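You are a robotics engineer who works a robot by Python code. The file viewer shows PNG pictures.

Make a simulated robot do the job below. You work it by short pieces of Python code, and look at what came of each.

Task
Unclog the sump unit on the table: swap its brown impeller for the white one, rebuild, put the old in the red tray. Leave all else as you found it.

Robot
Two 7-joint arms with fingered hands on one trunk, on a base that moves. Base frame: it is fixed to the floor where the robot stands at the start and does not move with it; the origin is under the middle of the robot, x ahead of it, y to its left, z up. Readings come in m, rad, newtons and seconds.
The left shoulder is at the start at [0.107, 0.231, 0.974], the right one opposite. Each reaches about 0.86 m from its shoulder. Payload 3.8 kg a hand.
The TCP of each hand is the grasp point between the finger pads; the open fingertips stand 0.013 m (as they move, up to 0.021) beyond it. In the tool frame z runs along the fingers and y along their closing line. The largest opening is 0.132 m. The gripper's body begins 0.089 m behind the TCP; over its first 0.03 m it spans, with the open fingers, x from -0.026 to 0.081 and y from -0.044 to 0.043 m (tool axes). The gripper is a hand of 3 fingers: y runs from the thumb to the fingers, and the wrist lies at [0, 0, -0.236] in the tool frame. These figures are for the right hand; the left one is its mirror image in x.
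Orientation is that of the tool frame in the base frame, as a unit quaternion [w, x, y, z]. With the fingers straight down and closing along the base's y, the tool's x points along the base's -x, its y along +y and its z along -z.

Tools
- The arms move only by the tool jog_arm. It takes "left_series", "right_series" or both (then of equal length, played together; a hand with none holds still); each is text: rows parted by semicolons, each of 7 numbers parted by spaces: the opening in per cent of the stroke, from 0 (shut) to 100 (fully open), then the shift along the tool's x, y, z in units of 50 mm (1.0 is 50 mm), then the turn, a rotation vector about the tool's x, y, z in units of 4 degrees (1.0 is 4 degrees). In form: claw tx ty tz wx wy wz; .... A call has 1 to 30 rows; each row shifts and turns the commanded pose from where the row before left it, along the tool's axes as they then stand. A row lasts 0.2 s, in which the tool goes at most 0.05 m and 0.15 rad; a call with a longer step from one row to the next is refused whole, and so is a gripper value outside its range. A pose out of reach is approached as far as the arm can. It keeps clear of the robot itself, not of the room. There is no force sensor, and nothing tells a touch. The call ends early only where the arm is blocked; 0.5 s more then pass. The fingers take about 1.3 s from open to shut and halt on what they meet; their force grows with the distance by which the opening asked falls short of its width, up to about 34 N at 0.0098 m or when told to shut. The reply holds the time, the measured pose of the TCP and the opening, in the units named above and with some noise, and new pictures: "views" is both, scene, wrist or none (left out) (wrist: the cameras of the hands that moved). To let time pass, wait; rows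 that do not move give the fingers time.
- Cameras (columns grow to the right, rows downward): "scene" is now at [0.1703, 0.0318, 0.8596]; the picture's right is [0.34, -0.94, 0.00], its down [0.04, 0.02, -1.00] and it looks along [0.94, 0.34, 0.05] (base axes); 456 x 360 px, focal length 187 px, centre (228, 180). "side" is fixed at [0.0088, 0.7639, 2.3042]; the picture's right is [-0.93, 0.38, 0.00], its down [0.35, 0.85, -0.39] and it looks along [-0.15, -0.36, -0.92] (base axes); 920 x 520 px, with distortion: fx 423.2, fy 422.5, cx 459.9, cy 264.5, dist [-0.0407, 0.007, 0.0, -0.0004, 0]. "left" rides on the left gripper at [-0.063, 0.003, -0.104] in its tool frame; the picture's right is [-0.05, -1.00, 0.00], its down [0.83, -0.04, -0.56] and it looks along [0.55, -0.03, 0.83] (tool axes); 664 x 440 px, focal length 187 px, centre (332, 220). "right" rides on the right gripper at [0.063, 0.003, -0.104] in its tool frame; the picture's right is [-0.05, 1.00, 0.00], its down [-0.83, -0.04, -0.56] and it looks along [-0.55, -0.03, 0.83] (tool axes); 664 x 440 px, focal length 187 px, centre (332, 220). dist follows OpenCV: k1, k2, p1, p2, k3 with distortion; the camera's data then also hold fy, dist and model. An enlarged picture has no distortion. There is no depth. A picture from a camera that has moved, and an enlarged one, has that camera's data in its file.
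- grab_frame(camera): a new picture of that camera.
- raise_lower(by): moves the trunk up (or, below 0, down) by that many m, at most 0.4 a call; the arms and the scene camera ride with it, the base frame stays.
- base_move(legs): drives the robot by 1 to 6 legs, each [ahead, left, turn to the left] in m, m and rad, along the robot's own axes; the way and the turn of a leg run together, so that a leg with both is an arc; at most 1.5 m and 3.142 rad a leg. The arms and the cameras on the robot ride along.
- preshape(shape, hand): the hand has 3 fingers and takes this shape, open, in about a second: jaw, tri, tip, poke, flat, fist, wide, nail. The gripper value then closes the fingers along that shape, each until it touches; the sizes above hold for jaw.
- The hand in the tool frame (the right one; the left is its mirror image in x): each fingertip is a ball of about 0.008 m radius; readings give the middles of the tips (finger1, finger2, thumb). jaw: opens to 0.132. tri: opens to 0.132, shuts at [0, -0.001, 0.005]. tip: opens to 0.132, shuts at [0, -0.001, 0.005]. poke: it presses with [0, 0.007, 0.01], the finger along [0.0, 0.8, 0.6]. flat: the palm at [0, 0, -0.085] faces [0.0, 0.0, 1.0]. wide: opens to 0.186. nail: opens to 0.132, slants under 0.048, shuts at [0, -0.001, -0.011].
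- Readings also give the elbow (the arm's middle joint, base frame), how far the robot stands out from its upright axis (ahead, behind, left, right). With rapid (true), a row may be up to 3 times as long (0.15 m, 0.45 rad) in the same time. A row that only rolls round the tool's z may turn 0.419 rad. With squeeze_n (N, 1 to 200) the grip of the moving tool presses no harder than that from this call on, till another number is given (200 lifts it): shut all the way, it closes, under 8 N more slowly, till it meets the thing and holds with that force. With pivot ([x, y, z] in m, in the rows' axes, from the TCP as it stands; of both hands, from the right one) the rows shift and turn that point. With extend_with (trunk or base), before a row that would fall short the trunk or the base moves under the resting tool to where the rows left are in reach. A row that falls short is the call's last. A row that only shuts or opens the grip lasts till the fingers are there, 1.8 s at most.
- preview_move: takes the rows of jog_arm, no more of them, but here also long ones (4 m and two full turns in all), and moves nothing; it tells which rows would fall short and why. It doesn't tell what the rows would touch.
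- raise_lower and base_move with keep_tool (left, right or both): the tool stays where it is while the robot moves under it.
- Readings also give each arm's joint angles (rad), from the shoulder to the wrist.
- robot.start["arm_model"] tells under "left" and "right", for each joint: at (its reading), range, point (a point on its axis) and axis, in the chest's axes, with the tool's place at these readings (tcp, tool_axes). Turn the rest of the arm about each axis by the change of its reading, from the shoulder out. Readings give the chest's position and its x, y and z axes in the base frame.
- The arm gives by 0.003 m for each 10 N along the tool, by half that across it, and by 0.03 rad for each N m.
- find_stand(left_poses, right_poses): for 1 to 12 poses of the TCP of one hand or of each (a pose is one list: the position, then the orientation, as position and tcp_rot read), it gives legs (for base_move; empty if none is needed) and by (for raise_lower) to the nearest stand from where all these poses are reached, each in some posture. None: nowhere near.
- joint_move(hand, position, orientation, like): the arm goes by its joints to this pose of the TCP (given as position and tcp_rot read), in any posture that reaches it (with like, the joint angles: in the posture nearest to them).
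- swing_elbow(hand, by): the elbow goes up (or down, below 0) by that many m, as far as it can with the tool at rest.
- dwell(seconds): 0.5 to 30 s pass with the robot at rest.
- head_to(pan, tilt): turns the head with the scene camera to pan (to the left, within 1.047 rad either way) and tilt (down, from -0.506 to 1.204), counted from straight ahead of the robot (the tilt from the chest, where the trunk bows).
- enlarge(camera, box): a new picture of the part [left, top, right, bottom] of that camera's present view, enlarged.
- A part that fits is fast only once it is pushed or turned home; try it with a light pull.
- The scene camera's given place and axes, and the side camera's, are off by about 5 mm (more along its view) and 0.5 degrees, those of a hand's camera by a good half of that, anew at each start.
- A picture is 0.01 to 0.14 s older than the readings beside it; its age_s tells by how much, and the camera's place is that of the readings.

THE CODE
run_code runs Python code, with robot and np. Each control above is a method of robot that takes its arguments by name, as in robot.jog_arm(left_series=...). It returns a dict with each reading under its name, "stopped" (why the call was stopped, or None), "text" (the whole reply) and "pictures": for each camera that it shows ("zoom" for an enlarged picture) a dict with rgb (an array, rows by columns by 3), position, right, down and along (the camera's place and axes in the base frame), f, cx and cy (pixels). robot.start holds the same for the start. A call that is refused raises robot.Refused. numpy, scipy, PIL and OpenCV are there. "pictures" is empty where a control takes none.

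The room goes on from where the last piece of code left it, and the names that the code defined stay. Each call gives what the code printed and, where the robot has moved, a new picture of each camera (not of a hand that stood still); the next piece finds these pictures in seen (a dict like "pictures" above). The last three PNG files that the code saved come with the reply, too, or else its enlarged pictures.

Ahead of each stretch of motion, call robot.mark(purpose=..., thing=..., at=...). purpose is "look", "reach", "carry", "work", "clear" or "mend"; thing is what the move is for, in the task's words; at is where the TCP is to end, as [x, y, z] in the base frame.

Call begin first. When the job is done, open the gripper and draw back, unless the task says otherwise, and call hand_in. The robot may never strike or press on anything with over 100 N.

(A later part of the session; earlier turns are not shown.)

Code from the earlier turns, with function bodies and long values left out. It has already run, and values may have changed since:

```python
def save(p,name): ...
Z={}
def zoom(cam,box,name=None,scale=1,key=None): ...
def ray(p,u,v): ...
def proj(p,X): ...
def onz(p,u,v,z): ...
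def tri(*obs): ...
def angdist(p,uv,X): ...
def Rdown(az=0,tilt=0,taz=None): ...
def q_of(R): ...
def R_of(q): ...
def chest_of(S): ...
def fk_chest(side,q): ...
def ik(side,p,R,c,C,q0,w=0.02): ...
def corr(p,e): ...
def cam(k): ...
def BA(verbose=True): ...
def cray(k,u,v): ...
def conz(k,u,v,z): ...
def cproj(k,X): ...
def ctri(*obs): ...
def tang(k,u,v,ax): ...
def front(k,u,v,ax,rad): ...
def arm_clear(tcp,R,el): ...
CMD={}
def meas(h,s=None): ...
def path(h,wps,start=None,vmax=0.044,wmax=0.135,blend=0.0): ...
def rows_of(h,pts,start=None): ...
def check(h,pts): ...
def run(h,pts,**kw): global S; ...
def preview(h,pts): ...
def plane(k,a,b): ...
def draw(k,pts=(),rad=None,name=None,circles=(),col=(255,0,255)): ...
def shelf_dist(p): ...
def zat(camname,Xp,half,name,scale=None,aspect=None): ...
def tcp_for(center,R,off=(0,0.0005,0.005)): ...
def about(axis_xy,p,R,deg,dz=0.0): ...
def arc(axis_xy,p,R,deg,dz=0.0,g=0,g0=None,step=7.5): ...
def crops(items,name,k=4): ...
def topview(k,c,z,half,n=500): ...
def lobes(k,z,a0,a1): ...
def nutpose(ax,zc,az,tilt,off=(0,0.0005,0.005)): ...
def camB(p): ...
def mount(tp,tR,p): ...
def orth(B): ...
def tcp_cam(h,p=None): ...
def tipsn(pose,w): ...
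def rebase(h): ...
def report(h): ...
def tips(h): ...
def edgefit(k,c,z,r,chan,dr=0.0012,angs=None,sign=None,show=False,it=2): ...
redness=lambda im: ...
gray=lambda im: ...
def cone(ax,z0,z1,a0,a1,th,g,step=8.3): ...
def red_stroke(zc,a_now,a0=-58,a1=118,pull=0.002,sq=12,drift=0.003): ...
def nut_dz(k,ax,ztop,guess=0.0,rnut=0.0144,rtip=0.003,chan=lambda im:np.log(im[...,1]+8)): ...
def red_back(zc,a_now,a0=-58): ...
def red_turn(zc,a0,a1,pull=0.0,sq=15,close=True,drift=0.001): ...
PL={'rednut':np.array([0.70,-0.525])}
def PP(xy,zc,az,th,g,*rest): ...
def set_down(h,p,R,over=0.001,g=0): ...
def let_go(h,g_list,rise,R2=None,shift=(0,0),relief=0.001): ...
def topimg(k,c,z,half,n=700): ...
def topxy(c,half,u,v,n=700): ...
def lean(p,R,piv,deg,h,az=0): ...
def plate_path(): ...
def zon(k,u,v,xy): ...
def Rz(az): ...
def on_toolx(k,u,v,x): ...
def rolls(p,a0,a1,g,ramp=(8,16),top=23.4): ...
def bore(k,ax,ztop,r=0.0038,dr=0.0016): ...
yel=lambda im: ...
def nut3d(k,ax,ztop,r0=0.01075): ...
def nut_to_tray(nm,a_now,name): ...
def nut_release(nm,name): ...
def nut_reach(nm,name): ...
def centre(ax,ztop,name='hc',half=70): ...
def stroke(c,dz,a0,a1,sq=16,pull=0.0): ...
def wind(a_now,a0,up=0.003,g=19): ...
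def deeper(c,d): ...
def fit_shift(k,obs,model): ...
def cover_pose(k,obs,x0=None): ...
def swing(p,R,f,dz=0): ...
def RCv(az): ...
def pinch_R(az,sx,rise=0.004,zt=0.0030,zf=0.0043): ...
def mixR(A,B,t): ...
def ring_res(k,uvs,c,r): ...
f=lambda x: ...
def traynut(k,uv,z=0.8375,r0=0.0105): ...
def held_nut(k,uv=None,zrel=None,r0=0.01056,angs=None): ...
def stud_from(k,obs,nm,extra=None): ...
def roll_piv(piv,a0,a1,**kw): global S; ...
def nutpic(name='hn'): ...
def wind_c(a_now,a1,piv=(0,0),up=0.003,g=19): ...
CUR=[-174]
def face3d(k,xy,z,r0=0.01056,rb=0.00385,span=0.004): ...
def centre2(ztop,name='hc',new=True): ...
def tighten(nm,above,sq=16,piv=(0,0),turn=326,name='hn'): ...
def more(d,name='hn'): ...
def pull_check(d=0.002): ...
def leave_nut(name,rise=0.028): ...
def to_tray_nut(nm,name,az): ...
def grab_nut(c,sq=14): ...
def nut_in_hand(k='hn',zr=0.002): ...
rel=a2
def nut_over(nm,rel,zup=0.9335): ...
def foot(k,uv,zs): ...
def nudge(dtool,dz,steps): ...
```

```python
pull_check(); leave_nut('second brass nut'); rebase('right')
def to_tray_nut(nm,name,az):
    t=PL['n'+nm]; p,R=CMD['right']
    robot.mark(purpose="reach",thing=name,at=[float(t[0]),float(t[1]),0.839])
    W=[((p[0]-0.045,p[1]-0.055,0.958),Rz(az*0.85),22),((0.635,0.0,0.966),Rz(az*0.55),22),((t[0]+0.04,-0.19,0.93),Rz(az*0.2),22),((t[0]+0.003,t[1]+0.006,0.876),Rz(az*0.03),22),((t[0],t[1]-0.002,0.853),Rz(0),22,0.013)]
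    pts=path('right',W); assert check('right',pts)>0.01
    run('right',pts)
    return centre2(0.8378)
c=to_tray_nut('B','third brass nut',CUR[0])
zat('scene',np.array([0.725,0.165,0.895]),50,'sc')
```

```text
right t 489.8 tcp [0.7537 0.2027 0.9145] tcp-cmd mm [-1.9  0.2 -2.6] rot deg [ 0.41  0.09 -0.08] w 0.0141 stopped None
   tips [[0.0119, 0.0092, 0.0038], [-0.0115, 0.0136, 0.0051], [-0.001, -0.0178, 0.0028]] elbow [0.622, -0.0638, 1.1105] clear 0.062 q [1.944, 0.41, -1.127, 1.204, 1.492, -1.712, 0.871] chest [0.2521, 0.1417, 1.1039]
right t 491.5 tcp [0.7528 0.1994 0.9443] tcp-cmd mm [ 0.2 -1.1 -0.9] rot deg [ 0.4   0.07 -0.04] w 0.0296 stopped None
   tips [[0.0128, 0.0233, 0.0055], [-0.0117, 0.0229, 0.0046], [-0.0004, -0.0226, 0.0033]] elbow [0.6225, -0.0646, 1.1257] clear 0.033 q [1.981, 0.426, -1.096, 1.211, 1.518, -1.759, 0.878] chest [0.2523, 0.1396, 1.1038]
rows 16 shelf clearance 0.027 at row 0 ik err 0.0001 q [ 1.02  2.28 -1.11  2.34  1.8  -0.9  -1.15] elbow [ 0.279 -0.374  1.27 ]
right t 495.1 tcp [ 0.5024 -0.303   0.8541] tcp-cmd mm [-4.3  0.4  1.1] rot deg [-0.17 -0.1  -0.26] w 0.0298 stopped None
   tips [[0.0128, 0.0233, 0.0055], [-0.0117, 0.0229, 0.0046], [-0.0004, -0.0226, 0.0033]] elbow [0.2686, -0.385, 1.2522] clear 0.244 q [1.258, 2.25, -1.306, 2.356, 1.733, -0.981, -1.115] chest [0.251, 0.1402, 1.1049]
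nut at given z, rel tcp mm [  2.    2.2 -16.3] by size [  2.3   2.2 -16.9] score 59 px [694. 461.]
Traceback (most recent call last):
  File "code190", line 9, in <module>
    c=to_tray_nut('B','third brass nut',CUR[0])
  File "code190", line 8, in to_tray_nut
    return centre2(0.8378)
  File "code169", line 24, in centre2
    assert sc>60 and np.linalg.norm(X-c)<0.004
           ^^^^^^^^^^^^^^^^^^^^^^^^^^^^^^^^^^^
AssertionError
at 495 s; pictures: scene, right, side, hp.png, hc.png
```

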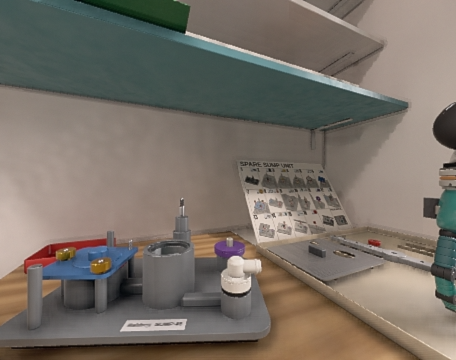

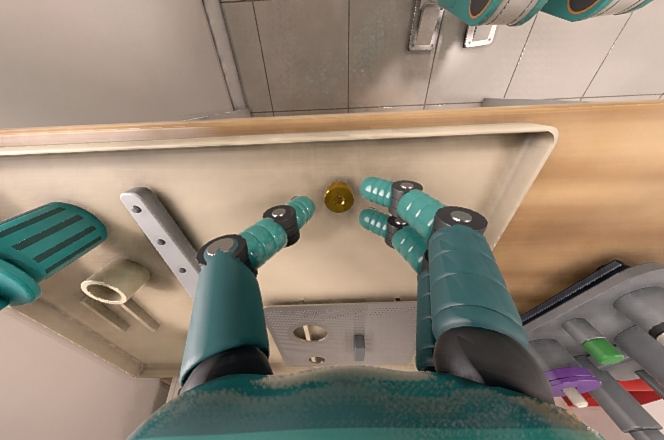

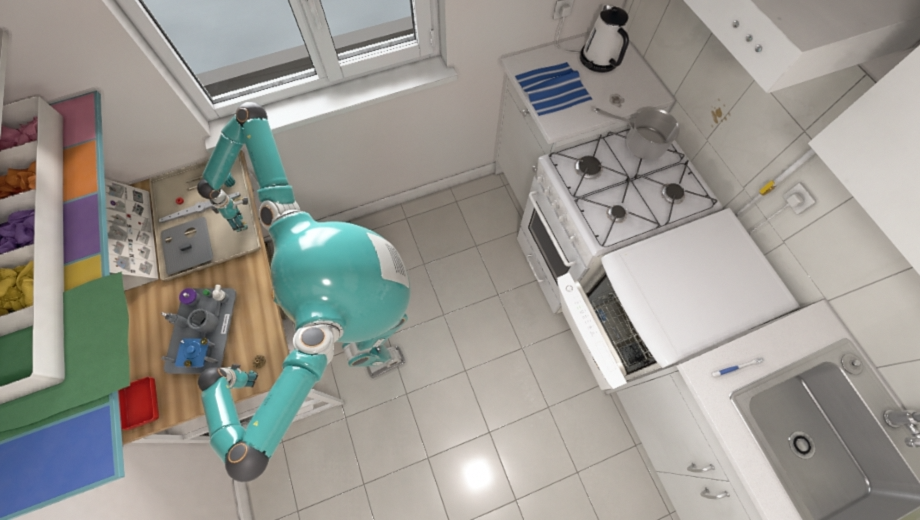

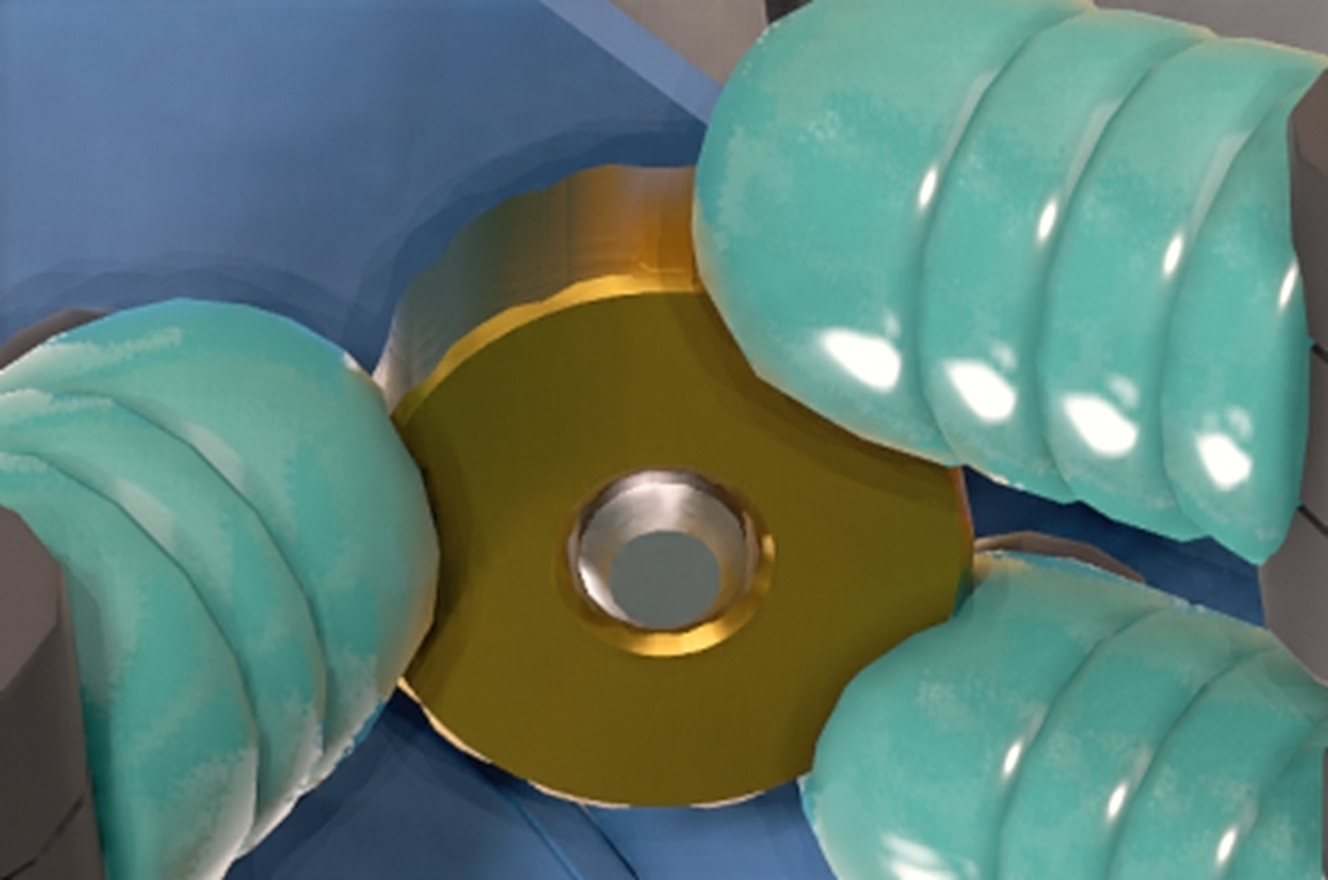

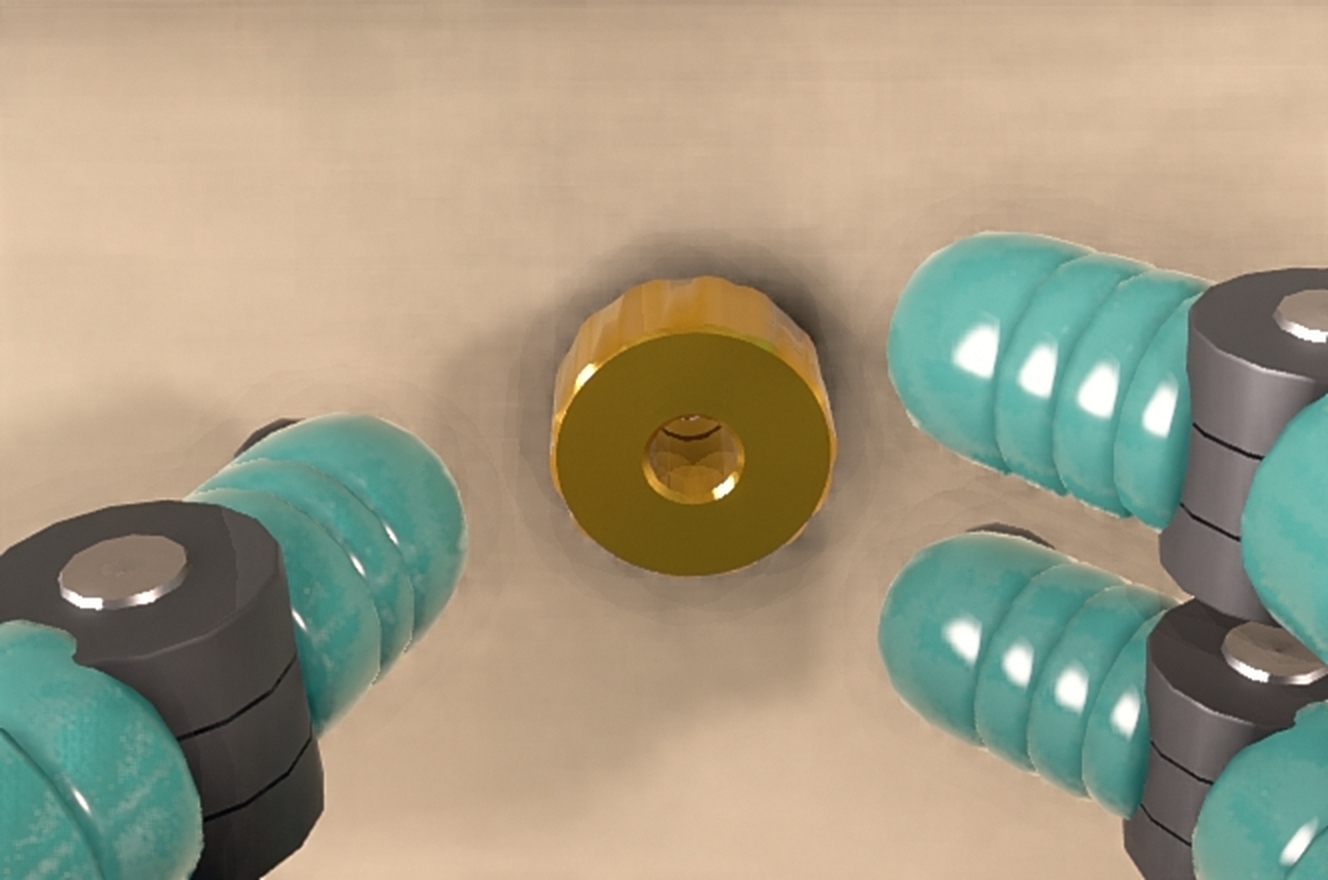

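```python
def centre2(ztop,name='hc',new=True):
    if new:
        pose=tcp_cam('right'); zat('right',np.r_[pose[0][:2],ztop],70,name)
    pose=tcp_cam('right',Z[name]); c,X,sc=face3d(name,pose[0][:2],ztop); CMD['right']=pose
    print('nut at given z, rel tcp mm',np.round((c-pose[0])*1000,1),'by size',np.round((X-pose[0])*1000,1),'score %.0f'%sc,'px',np.round(cproj(name,c)))
    assert sc>40 and np.linalg.norm(X-c)<0.004
    return (c+X)/2
c=centre2(0.8378,new=False)
grab_nut(c+[-0.0013,-0.0004,0])
```

```text
nut at given z, rel tcp mm [  2.    2.2 -16.3] by size [  2.3   2.2 -16.9] score 59 px [694. 461.]
right t 497.4 tcp [ 0.5045 -0.3     0.8407] tcp-cmd mm [1.2 1.2 1.7] rot deg [-0.2  -0.17 -0.33] w 0.0139 stopped None
   tips [[0.0114, 0.0136, 0.0051], [-0.0123, 0.0136, 0.0059], [0.0, -0.015, 0.0027]] elbow [0.2724, -0.3882, 1.2444] clear 0.251 q [1.234, 2.217, -1.319, 2.356, 1.684, -0.949, -1.079] chest [0.2512, 0.1402, 1.1049]
at 497 s; pictures: scene, right, side, hn.png
```

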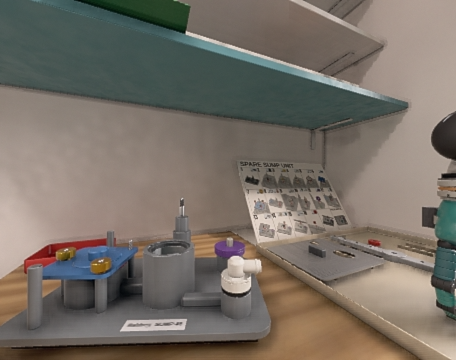

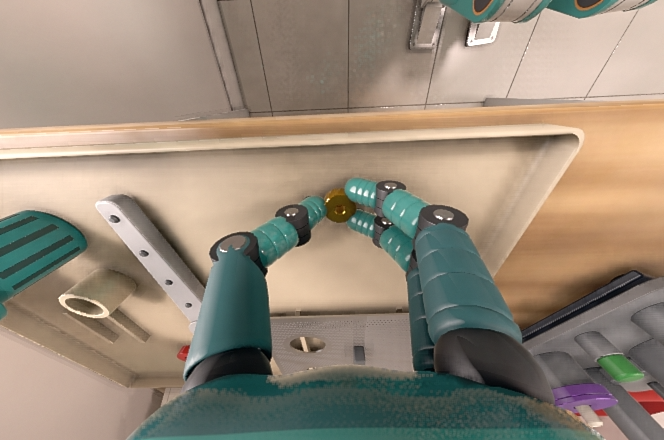

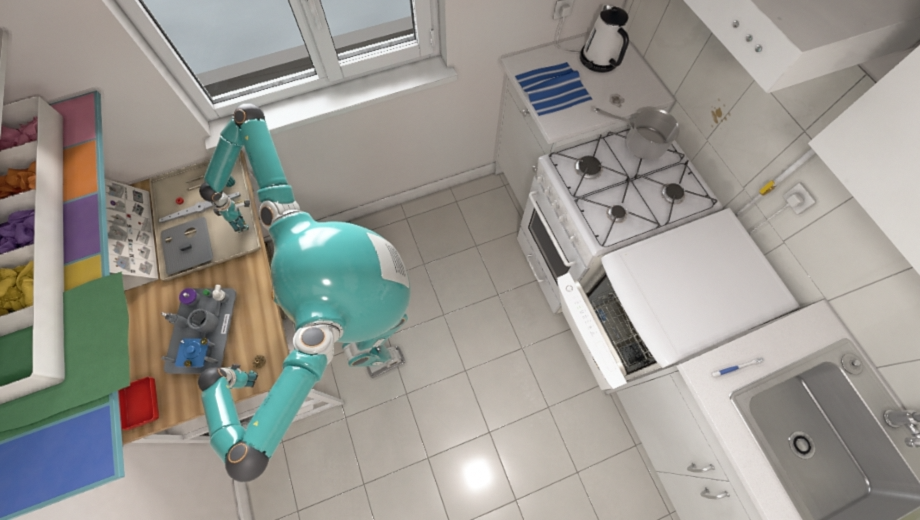

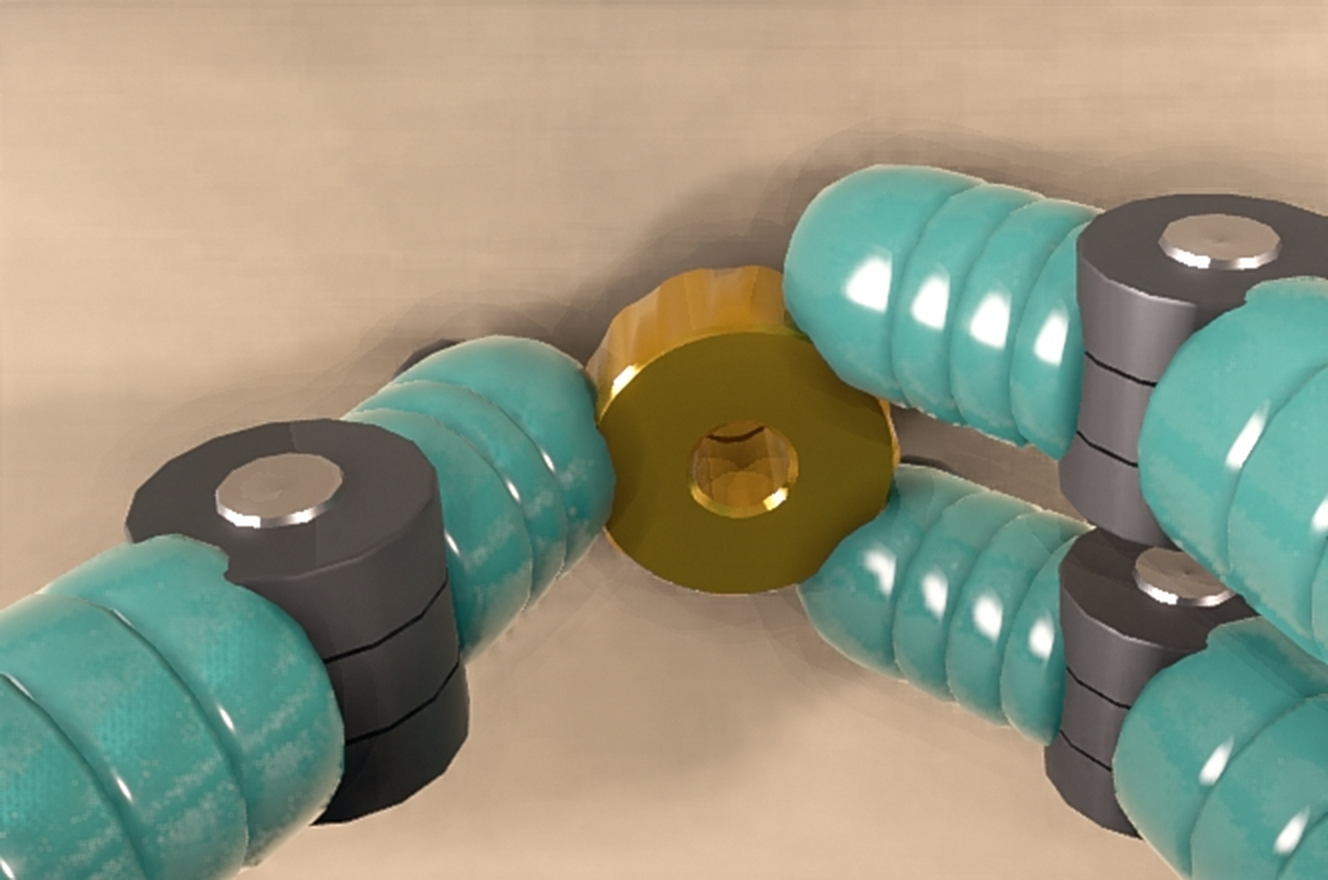

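```python
a,b,sc=nut_in_hand()
robot.mark(purpose="carry",thing="third brass nut",at=[0.7638,0.1177,0.915])
p,R=CMD['right']; run('right',path('right',[(p+[0.0003,0,0.004],R,0,0.004),(p+[0.003,0,0.024],R,0,0.01)]))
zoom('right',[262,160,402,253],'hn',2); a2,b2,sc2=nut_in_hand()
assert np.linalg.norm(a2-a)<0.0012 and sc2>18
rel=a2; nut_over('B',rel)
```

```text
in hand, given z [-1.17  2.56  1.99] by size [-1.12  2.56  1.91] score 25 [742. 472.]
right t 498.9 tcp [ 0.5069 -0.3021  0.8643] tcp-cmd mm [ 0.6 -0.9  1.3] rot deg [-0.3  -0.11 -0.35] w 0.0091 stopped None
   tips [[0.012, 0.0037, 0.0019], [-0.0121, 0.0052, 0.0017], [-0.0005, -0.0055, -0.0011]] elbow [0.2643, -0.3853, 1.2522] clear 0.235 q [1.264, 2.255, -1.274, 2.349, 1.765, -1.011, -1.126] chest [0.2511, 0.1402, 1.1049]
in hand, given z [-1.54  1.3   2.  ] by size [-0.9   1.28  0.94] score -20 [724. 477.]
Traceback (most recent call last):
  File "code192", line 5, in <module>
    assert np.linalg.norm(a2-a)<0.0012 and sc2>18
           ^^^^^^^^^^^^^^^^^^^^^^^^^^^^^^^^^^^^^^
AssertionError
at 499 s; pictures: scene, right, side, hn.png
```

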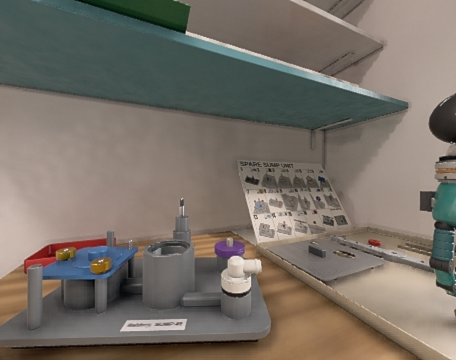

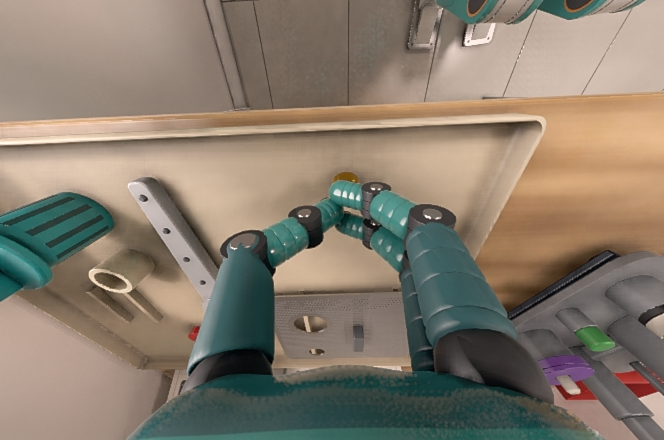

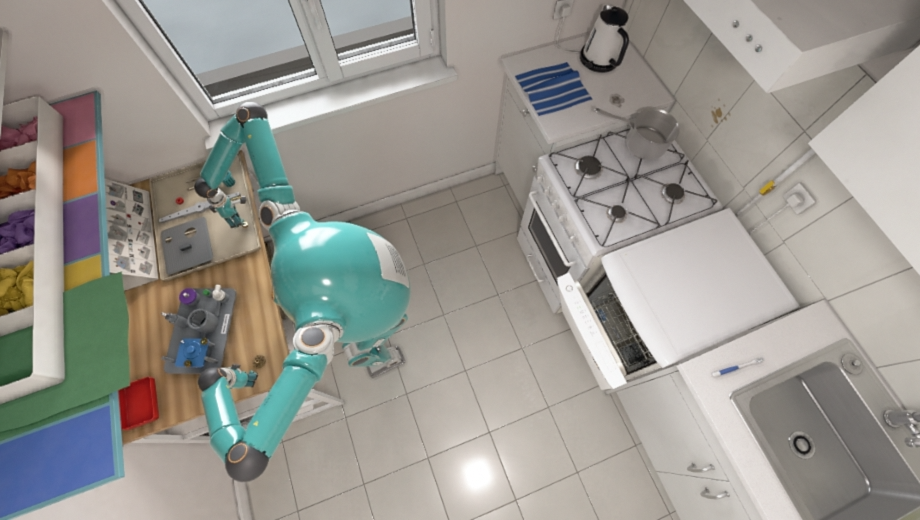

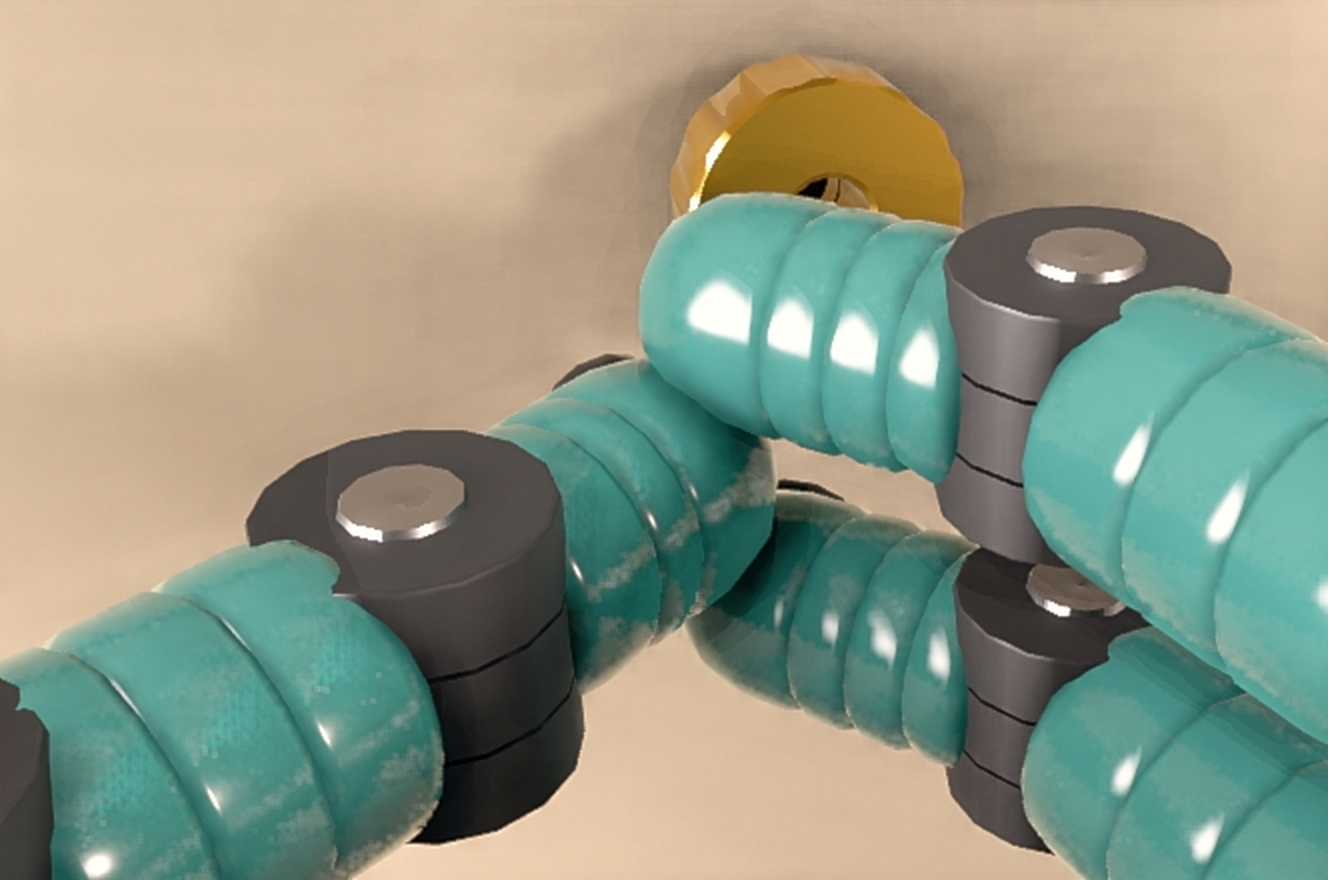

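```python
robot.mark(purpose="mend",thing="third brass nut",at=[0.495,-0.295,0.839])
p,R=CMD['right']; run('right',[(p,R,24)])
zoom('right',[302,150,392,210],'hc',2); zat('side',np.array([0.495,-0.295,0.83]),24,'sd')
```

```text
right t 499.8 tcp [ 0.5069 -0.302   0.864 ] tcp-cmd mm [ 0.6 -0.8  1. ] rot deg [-0.27 -0.1  -0.33] w 0.0308 stopped None
   tips [[0.0125, 0.0227, 0.0043], [-0.0124, 0.0242, 0.005], [-0.0003, -0.0236, 0.0039]] elbow [0.2649, -0.3837, 1.256] clear 0.235 q [1.264, 2.255, -1.274, 2.349, 1.765, -1.009, -1.126] chest [0.2512, 0.1402, 1.1049]
at 500 s; pictures: scene, right, side, hc.png, sd.png
```

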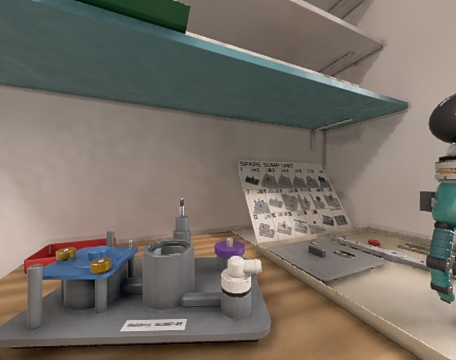

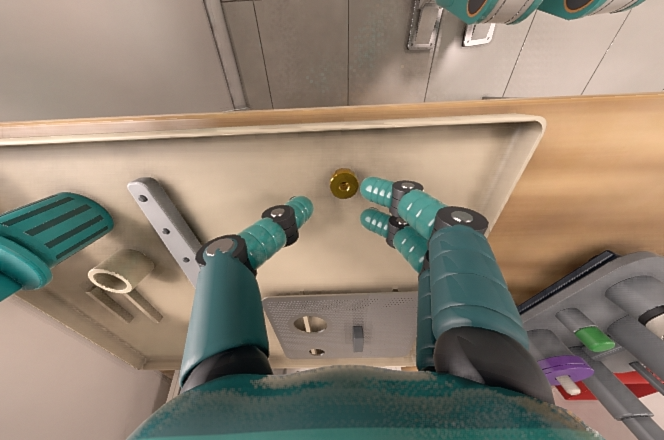

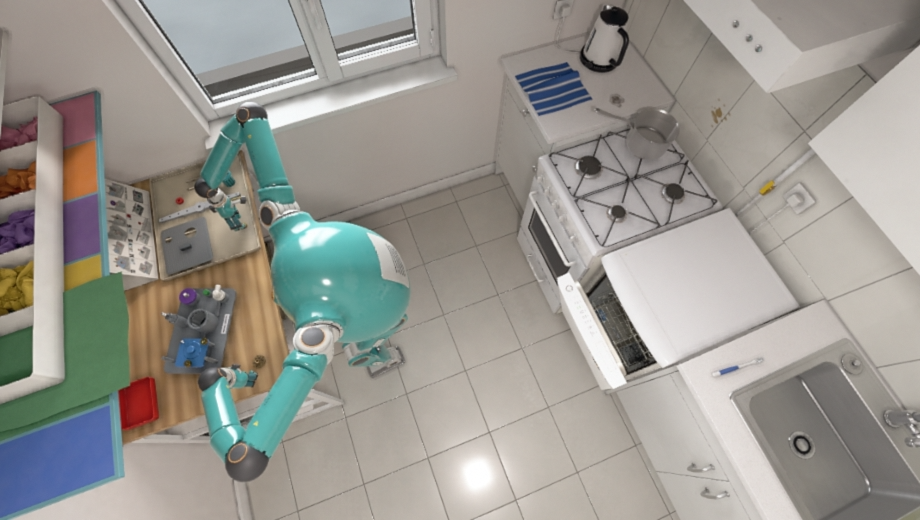

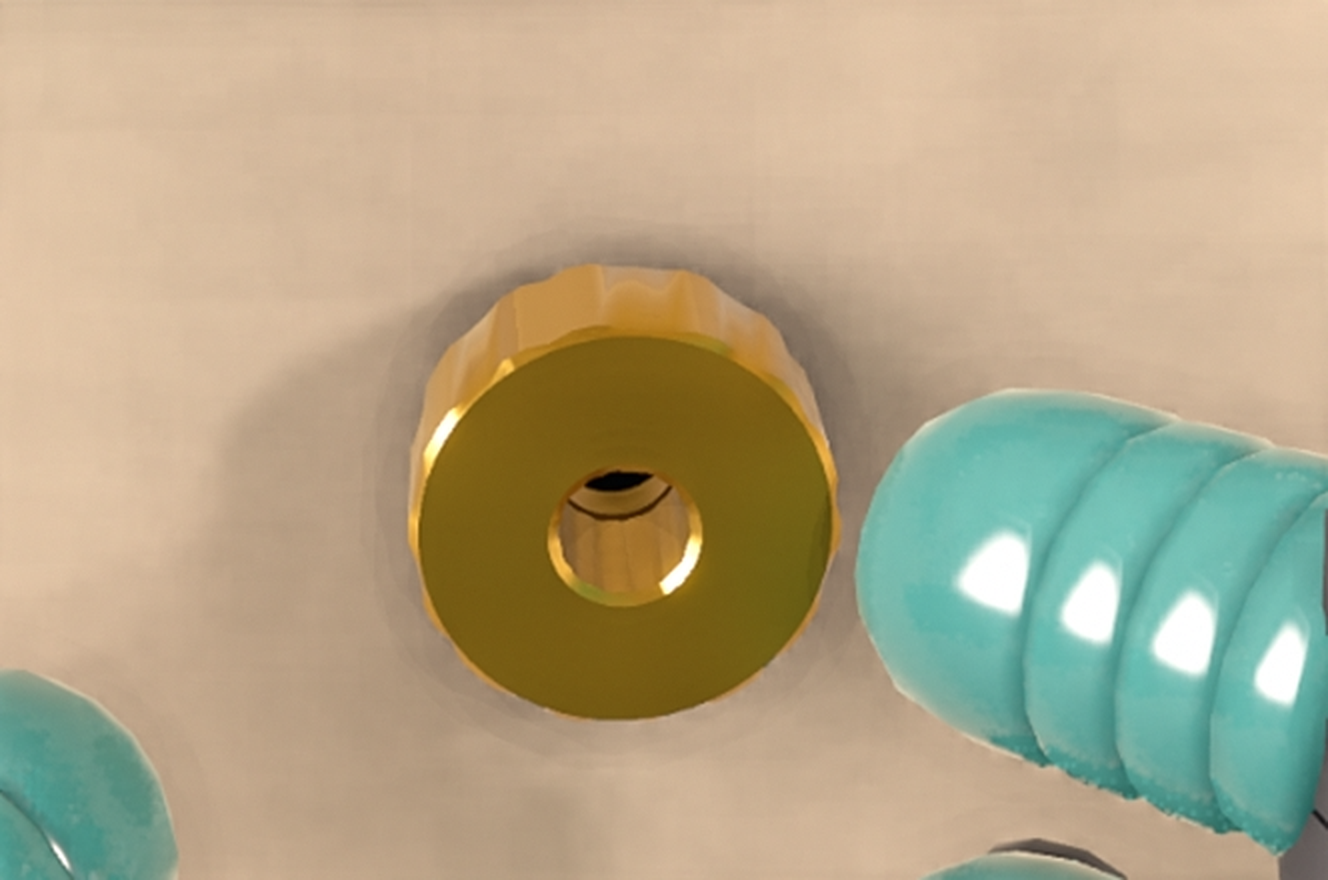

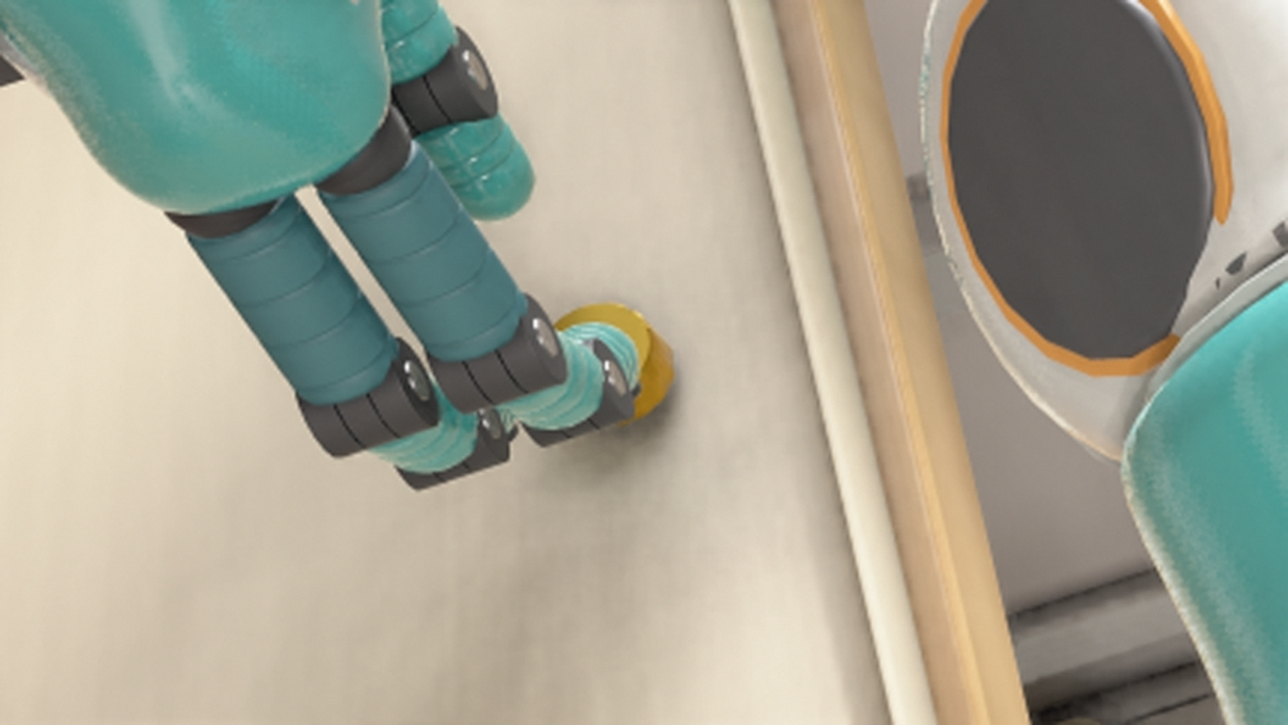

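```python
pose=tcp_cam('right',Z['hc']); c0=conz('hc',624,535,0.8378); c,X,sc=face3d('hc',c0[:2],0.8378,span=0.001); print(c,X,sc,c-pose[0])
CMD['right']=pose; pg=(c+X)/2+[0,0.001,0.0006]
preview('right',[(pg+[0,0,0.01],Rz(0),24),(pg,Rz(0),24)])
```

```text
[ 0.5026 -0.2953  0.8378] [ 0.5025 -0.2953  0.8379] 87.35663604736328 [-0.0043  0.0066 -0.0262]
every row is in reach
right fingertips at the last pose, as now bent (base frame): [[0.491, -0.271, 0.833], [0.515, -0.27, 0.833], [0.503, -0.318, 0.834]]
at 500 s; pictures: scene, side
```

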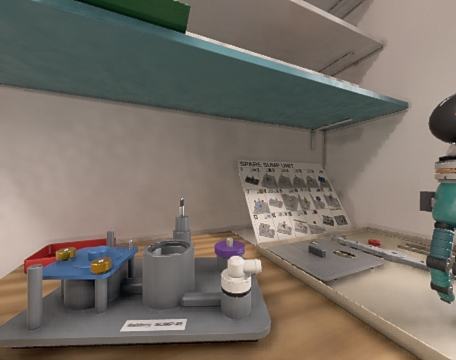

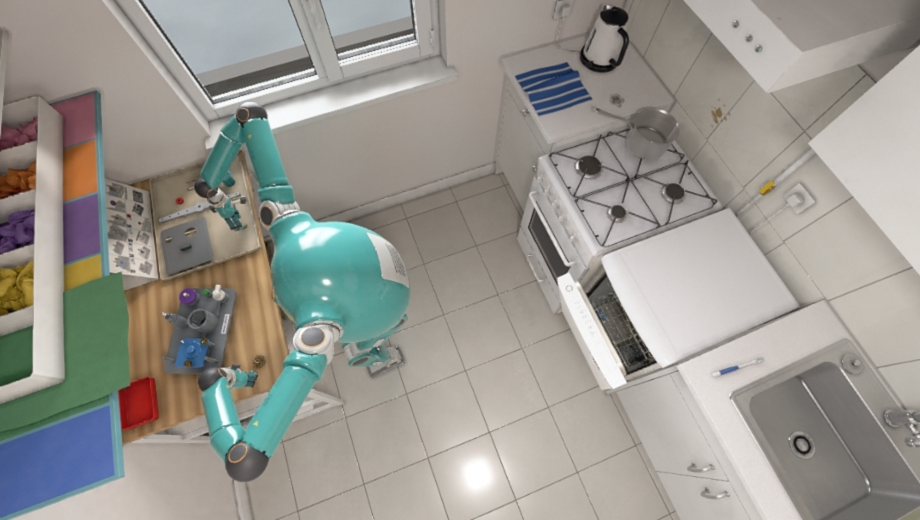

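```python
run('right',[(pg+[0,0,0.016],Rz(0),22),(pg+[0,0,0.006],Rz(0),22),(pg+[0,0,0.0008],Rz(0),22)])
c=centre2(0.8378)
```

```text
right t 500.7 tcp [ 0.504  -0.2924  0.8402] tcp-cmd mm [1.4 2.  1. ] rot deg [0.33 0.13 0.21] w 0.0293 stopped None
   tips [[0.0115, 0.0215, 0.0049], [-0.0126, 0.0232, 0.0058], [-0.0003, -0.0236, 0.0039]] elbow [0.2771, -0.387, 1.2433] clear 0.250 q [1.223, 2.208, -1.306, 2.367, 1.688, -0.949, -1.07] chest [0.2512, 0.1402, 1.1049]
nut at given z, rel tcp mm [ 0.  -1.8 -2.4] by size [-0.5 -1.7 -1.5] score 50 px [642. 438.]
at 501 s; pictures: scene, right, side, hc.png
```

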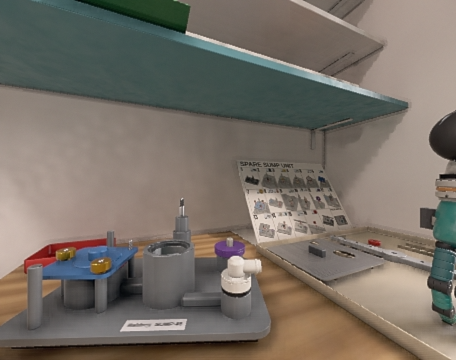

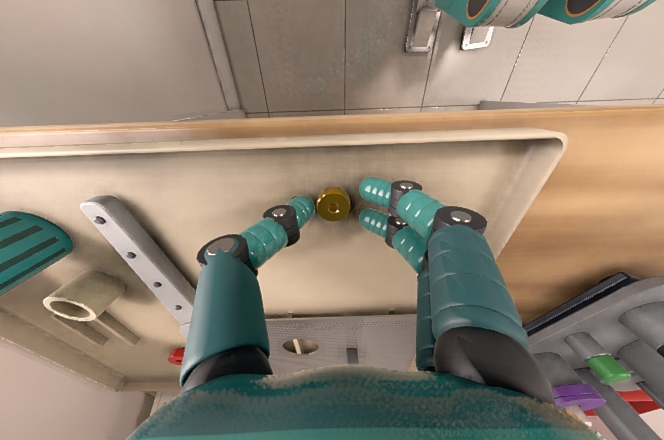

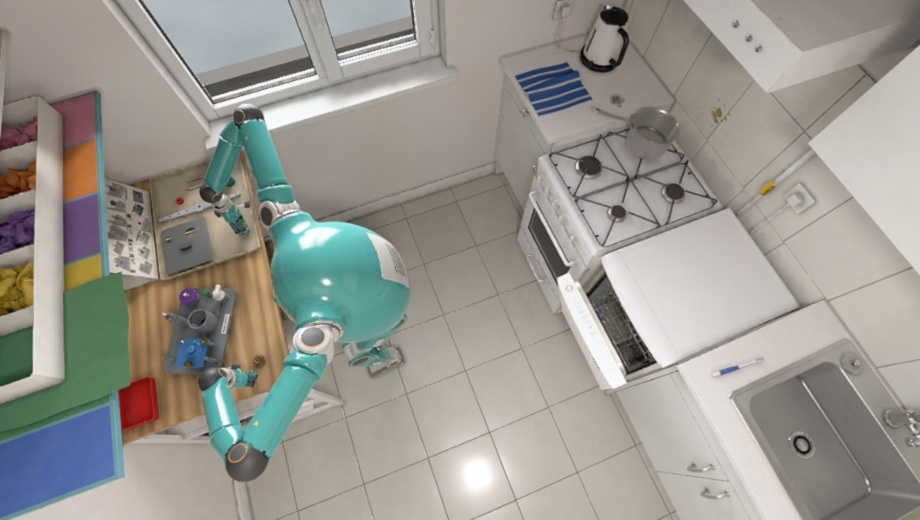

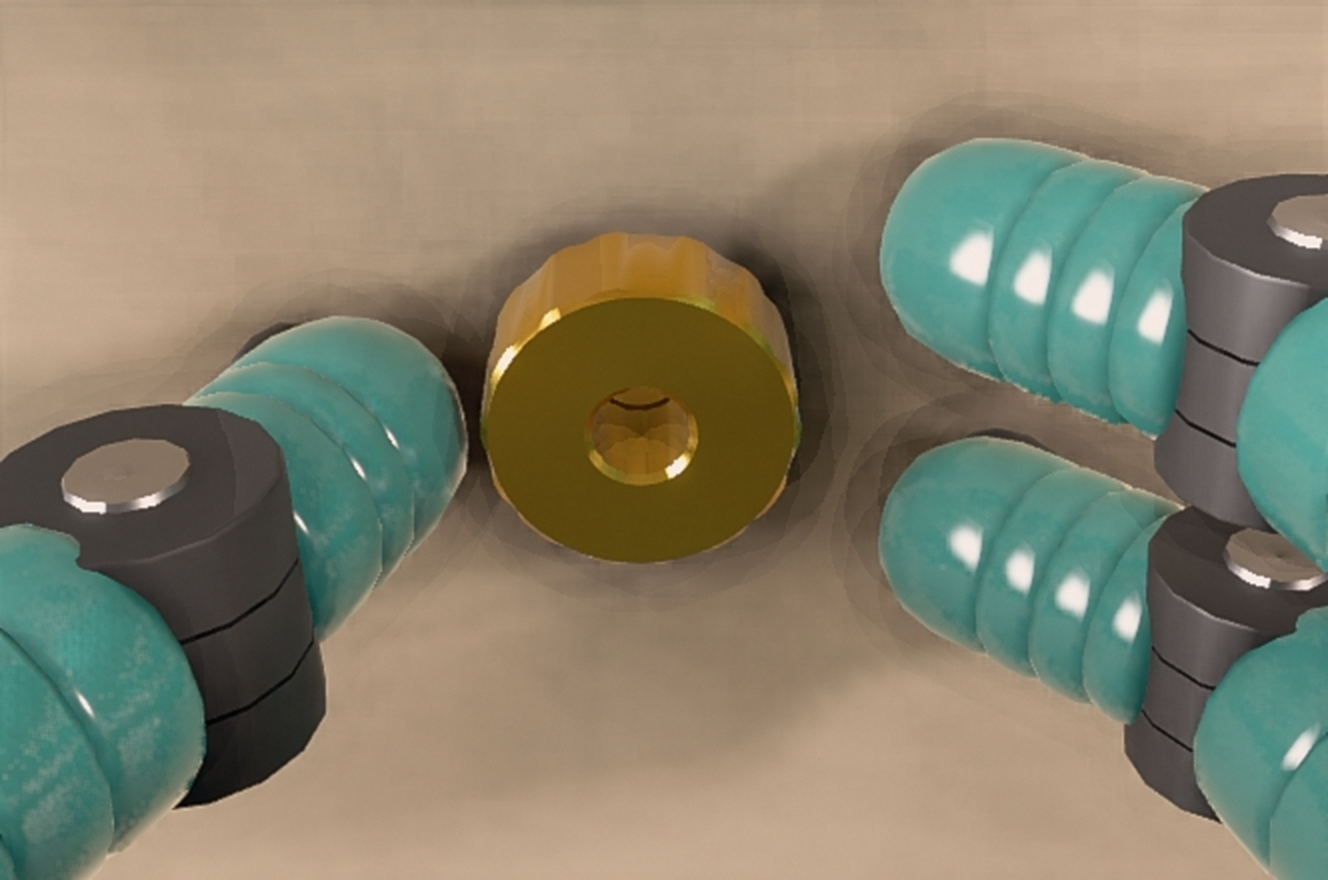

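```python
p,R=CMD['right']; q=p+[0,0,-0.0008]
run('right',[(q,R,22),(q,R,0),(q,R,0),(q,R,0)],squeeze_n=12)
zoom('right',[262,160,402,253],'hn',2); a,b,sc=nut_in_hand(zr=0.001)
```

```text
right t 502.0 tcp [ 0.504  -0.2923  0.8402] tcp-cmd mm [0.  0.1 0.8] rot deg [-0.07 -0.08  0.03] w 0.0148 stopped None
   tips [[0.0129, 0.0151, 0.0049], [-0.0131, 0.0135, 0.0037], [0.0002, -0.0178, 0.0033]] elbow [0.2771, -0.387, 1.2433] clear 0.251 q [1.222, 2.208, -1.304, 2.367, 1.686, -0.949, -1.068] chest [0.2511, 0.1404, 1.1049]
in hand, given z [1.03 0.98 1.01] by size [0.76 0.98 1.46] score 61 [719. 453.]
at 502 s; pictures: scene, right, side, hn.png
```

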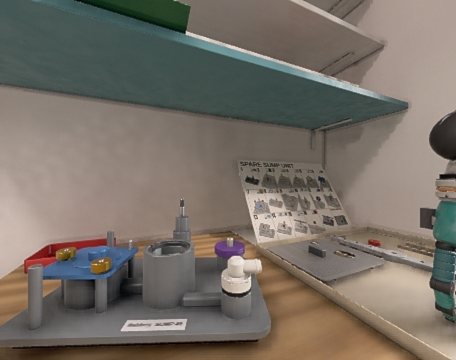

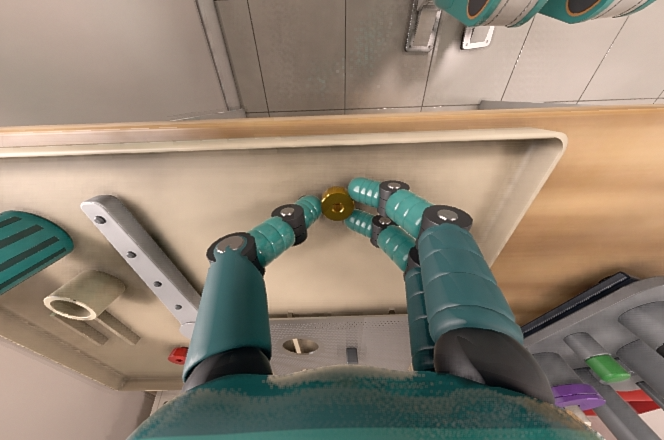

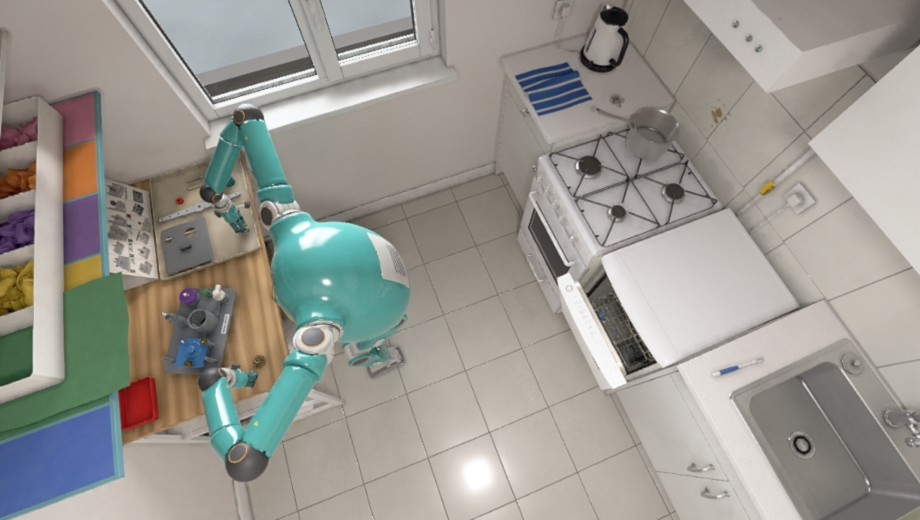

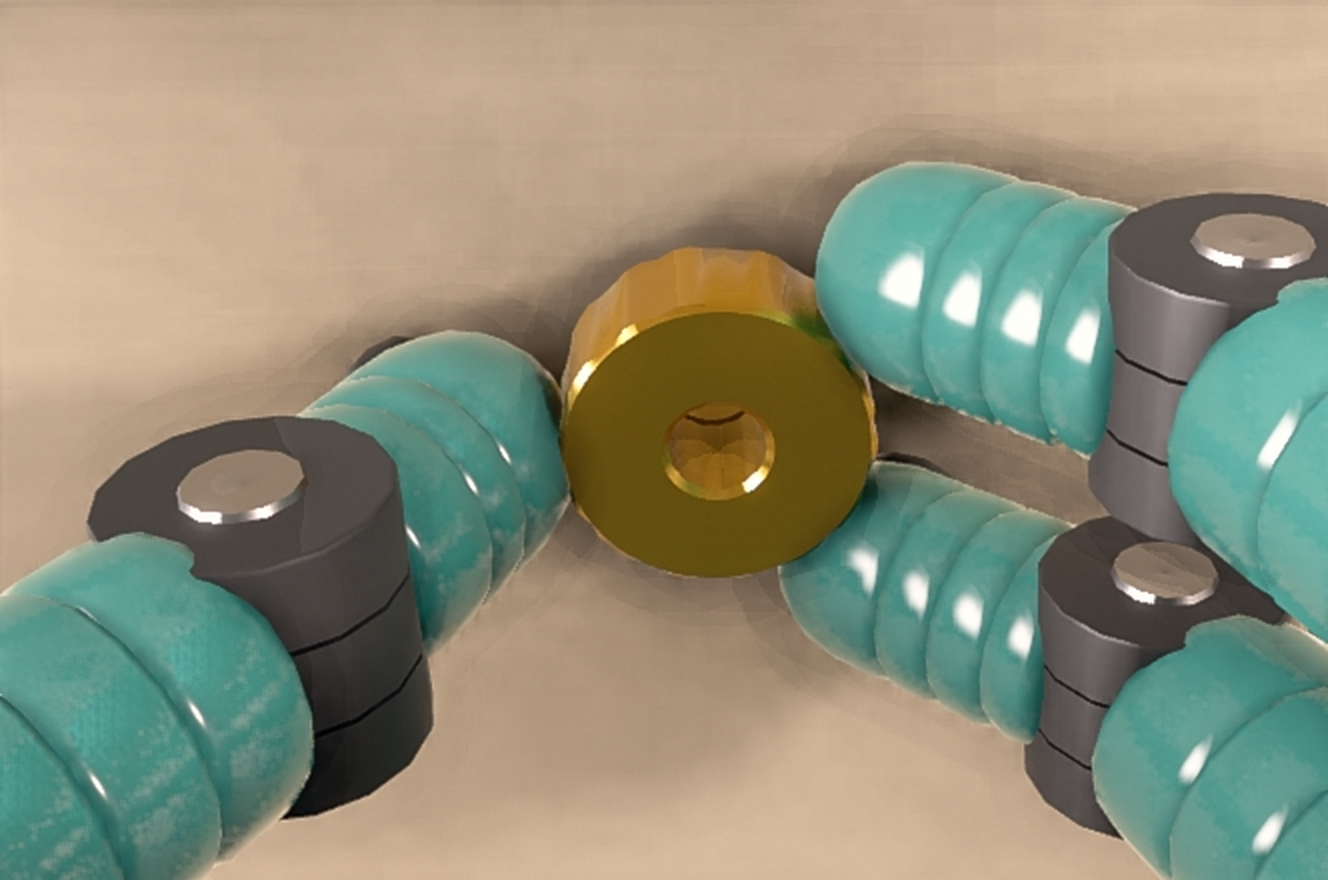

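```python
robot.mark(purpose="carry",thing="third brass nut",at=[0.7638,0.1177,0.915])
p,R=CMD['right']; run('right',[(p,R,0),(p+[0,0,0.001],R,0),(p+[0,0,0.003],R,0),(p+[0.0005,0,0.008],R,0),(p+[0.003,0,0.016],R,0)])
zoom('right',[262,160,402,253],'hn',2); a2,b2,sc2=nut_in_hand(zr=0.001)
```

```text
right t 503.4 tcp [ 0.5043 -0.2936  0.8538] tcp-cmd mm [-2.6 -1.3 -1.6] rot deg [-0.04  0.02 -0.08] w 0.0134 stopped None
   tips [[0.0129, 0.0151, 0.0049], [-0.0121, 0.012, 0.0048], [0.0001, -0.0143, 0.0038]] elbow [0.2691, -0.3836, 1.2528] clear 0.242 q [1.241, 2.236, -1.276, 2.367, 1.738, -0.984, -1.098] chest [0.2512, 0.1402, 1.1049]
in hand, given z [0.85 2.53 1.01] by size [0.53 2.54 1.55] score 35 [741. 454.]
at 503 s; pictures: scene, right, side, hn.png
```

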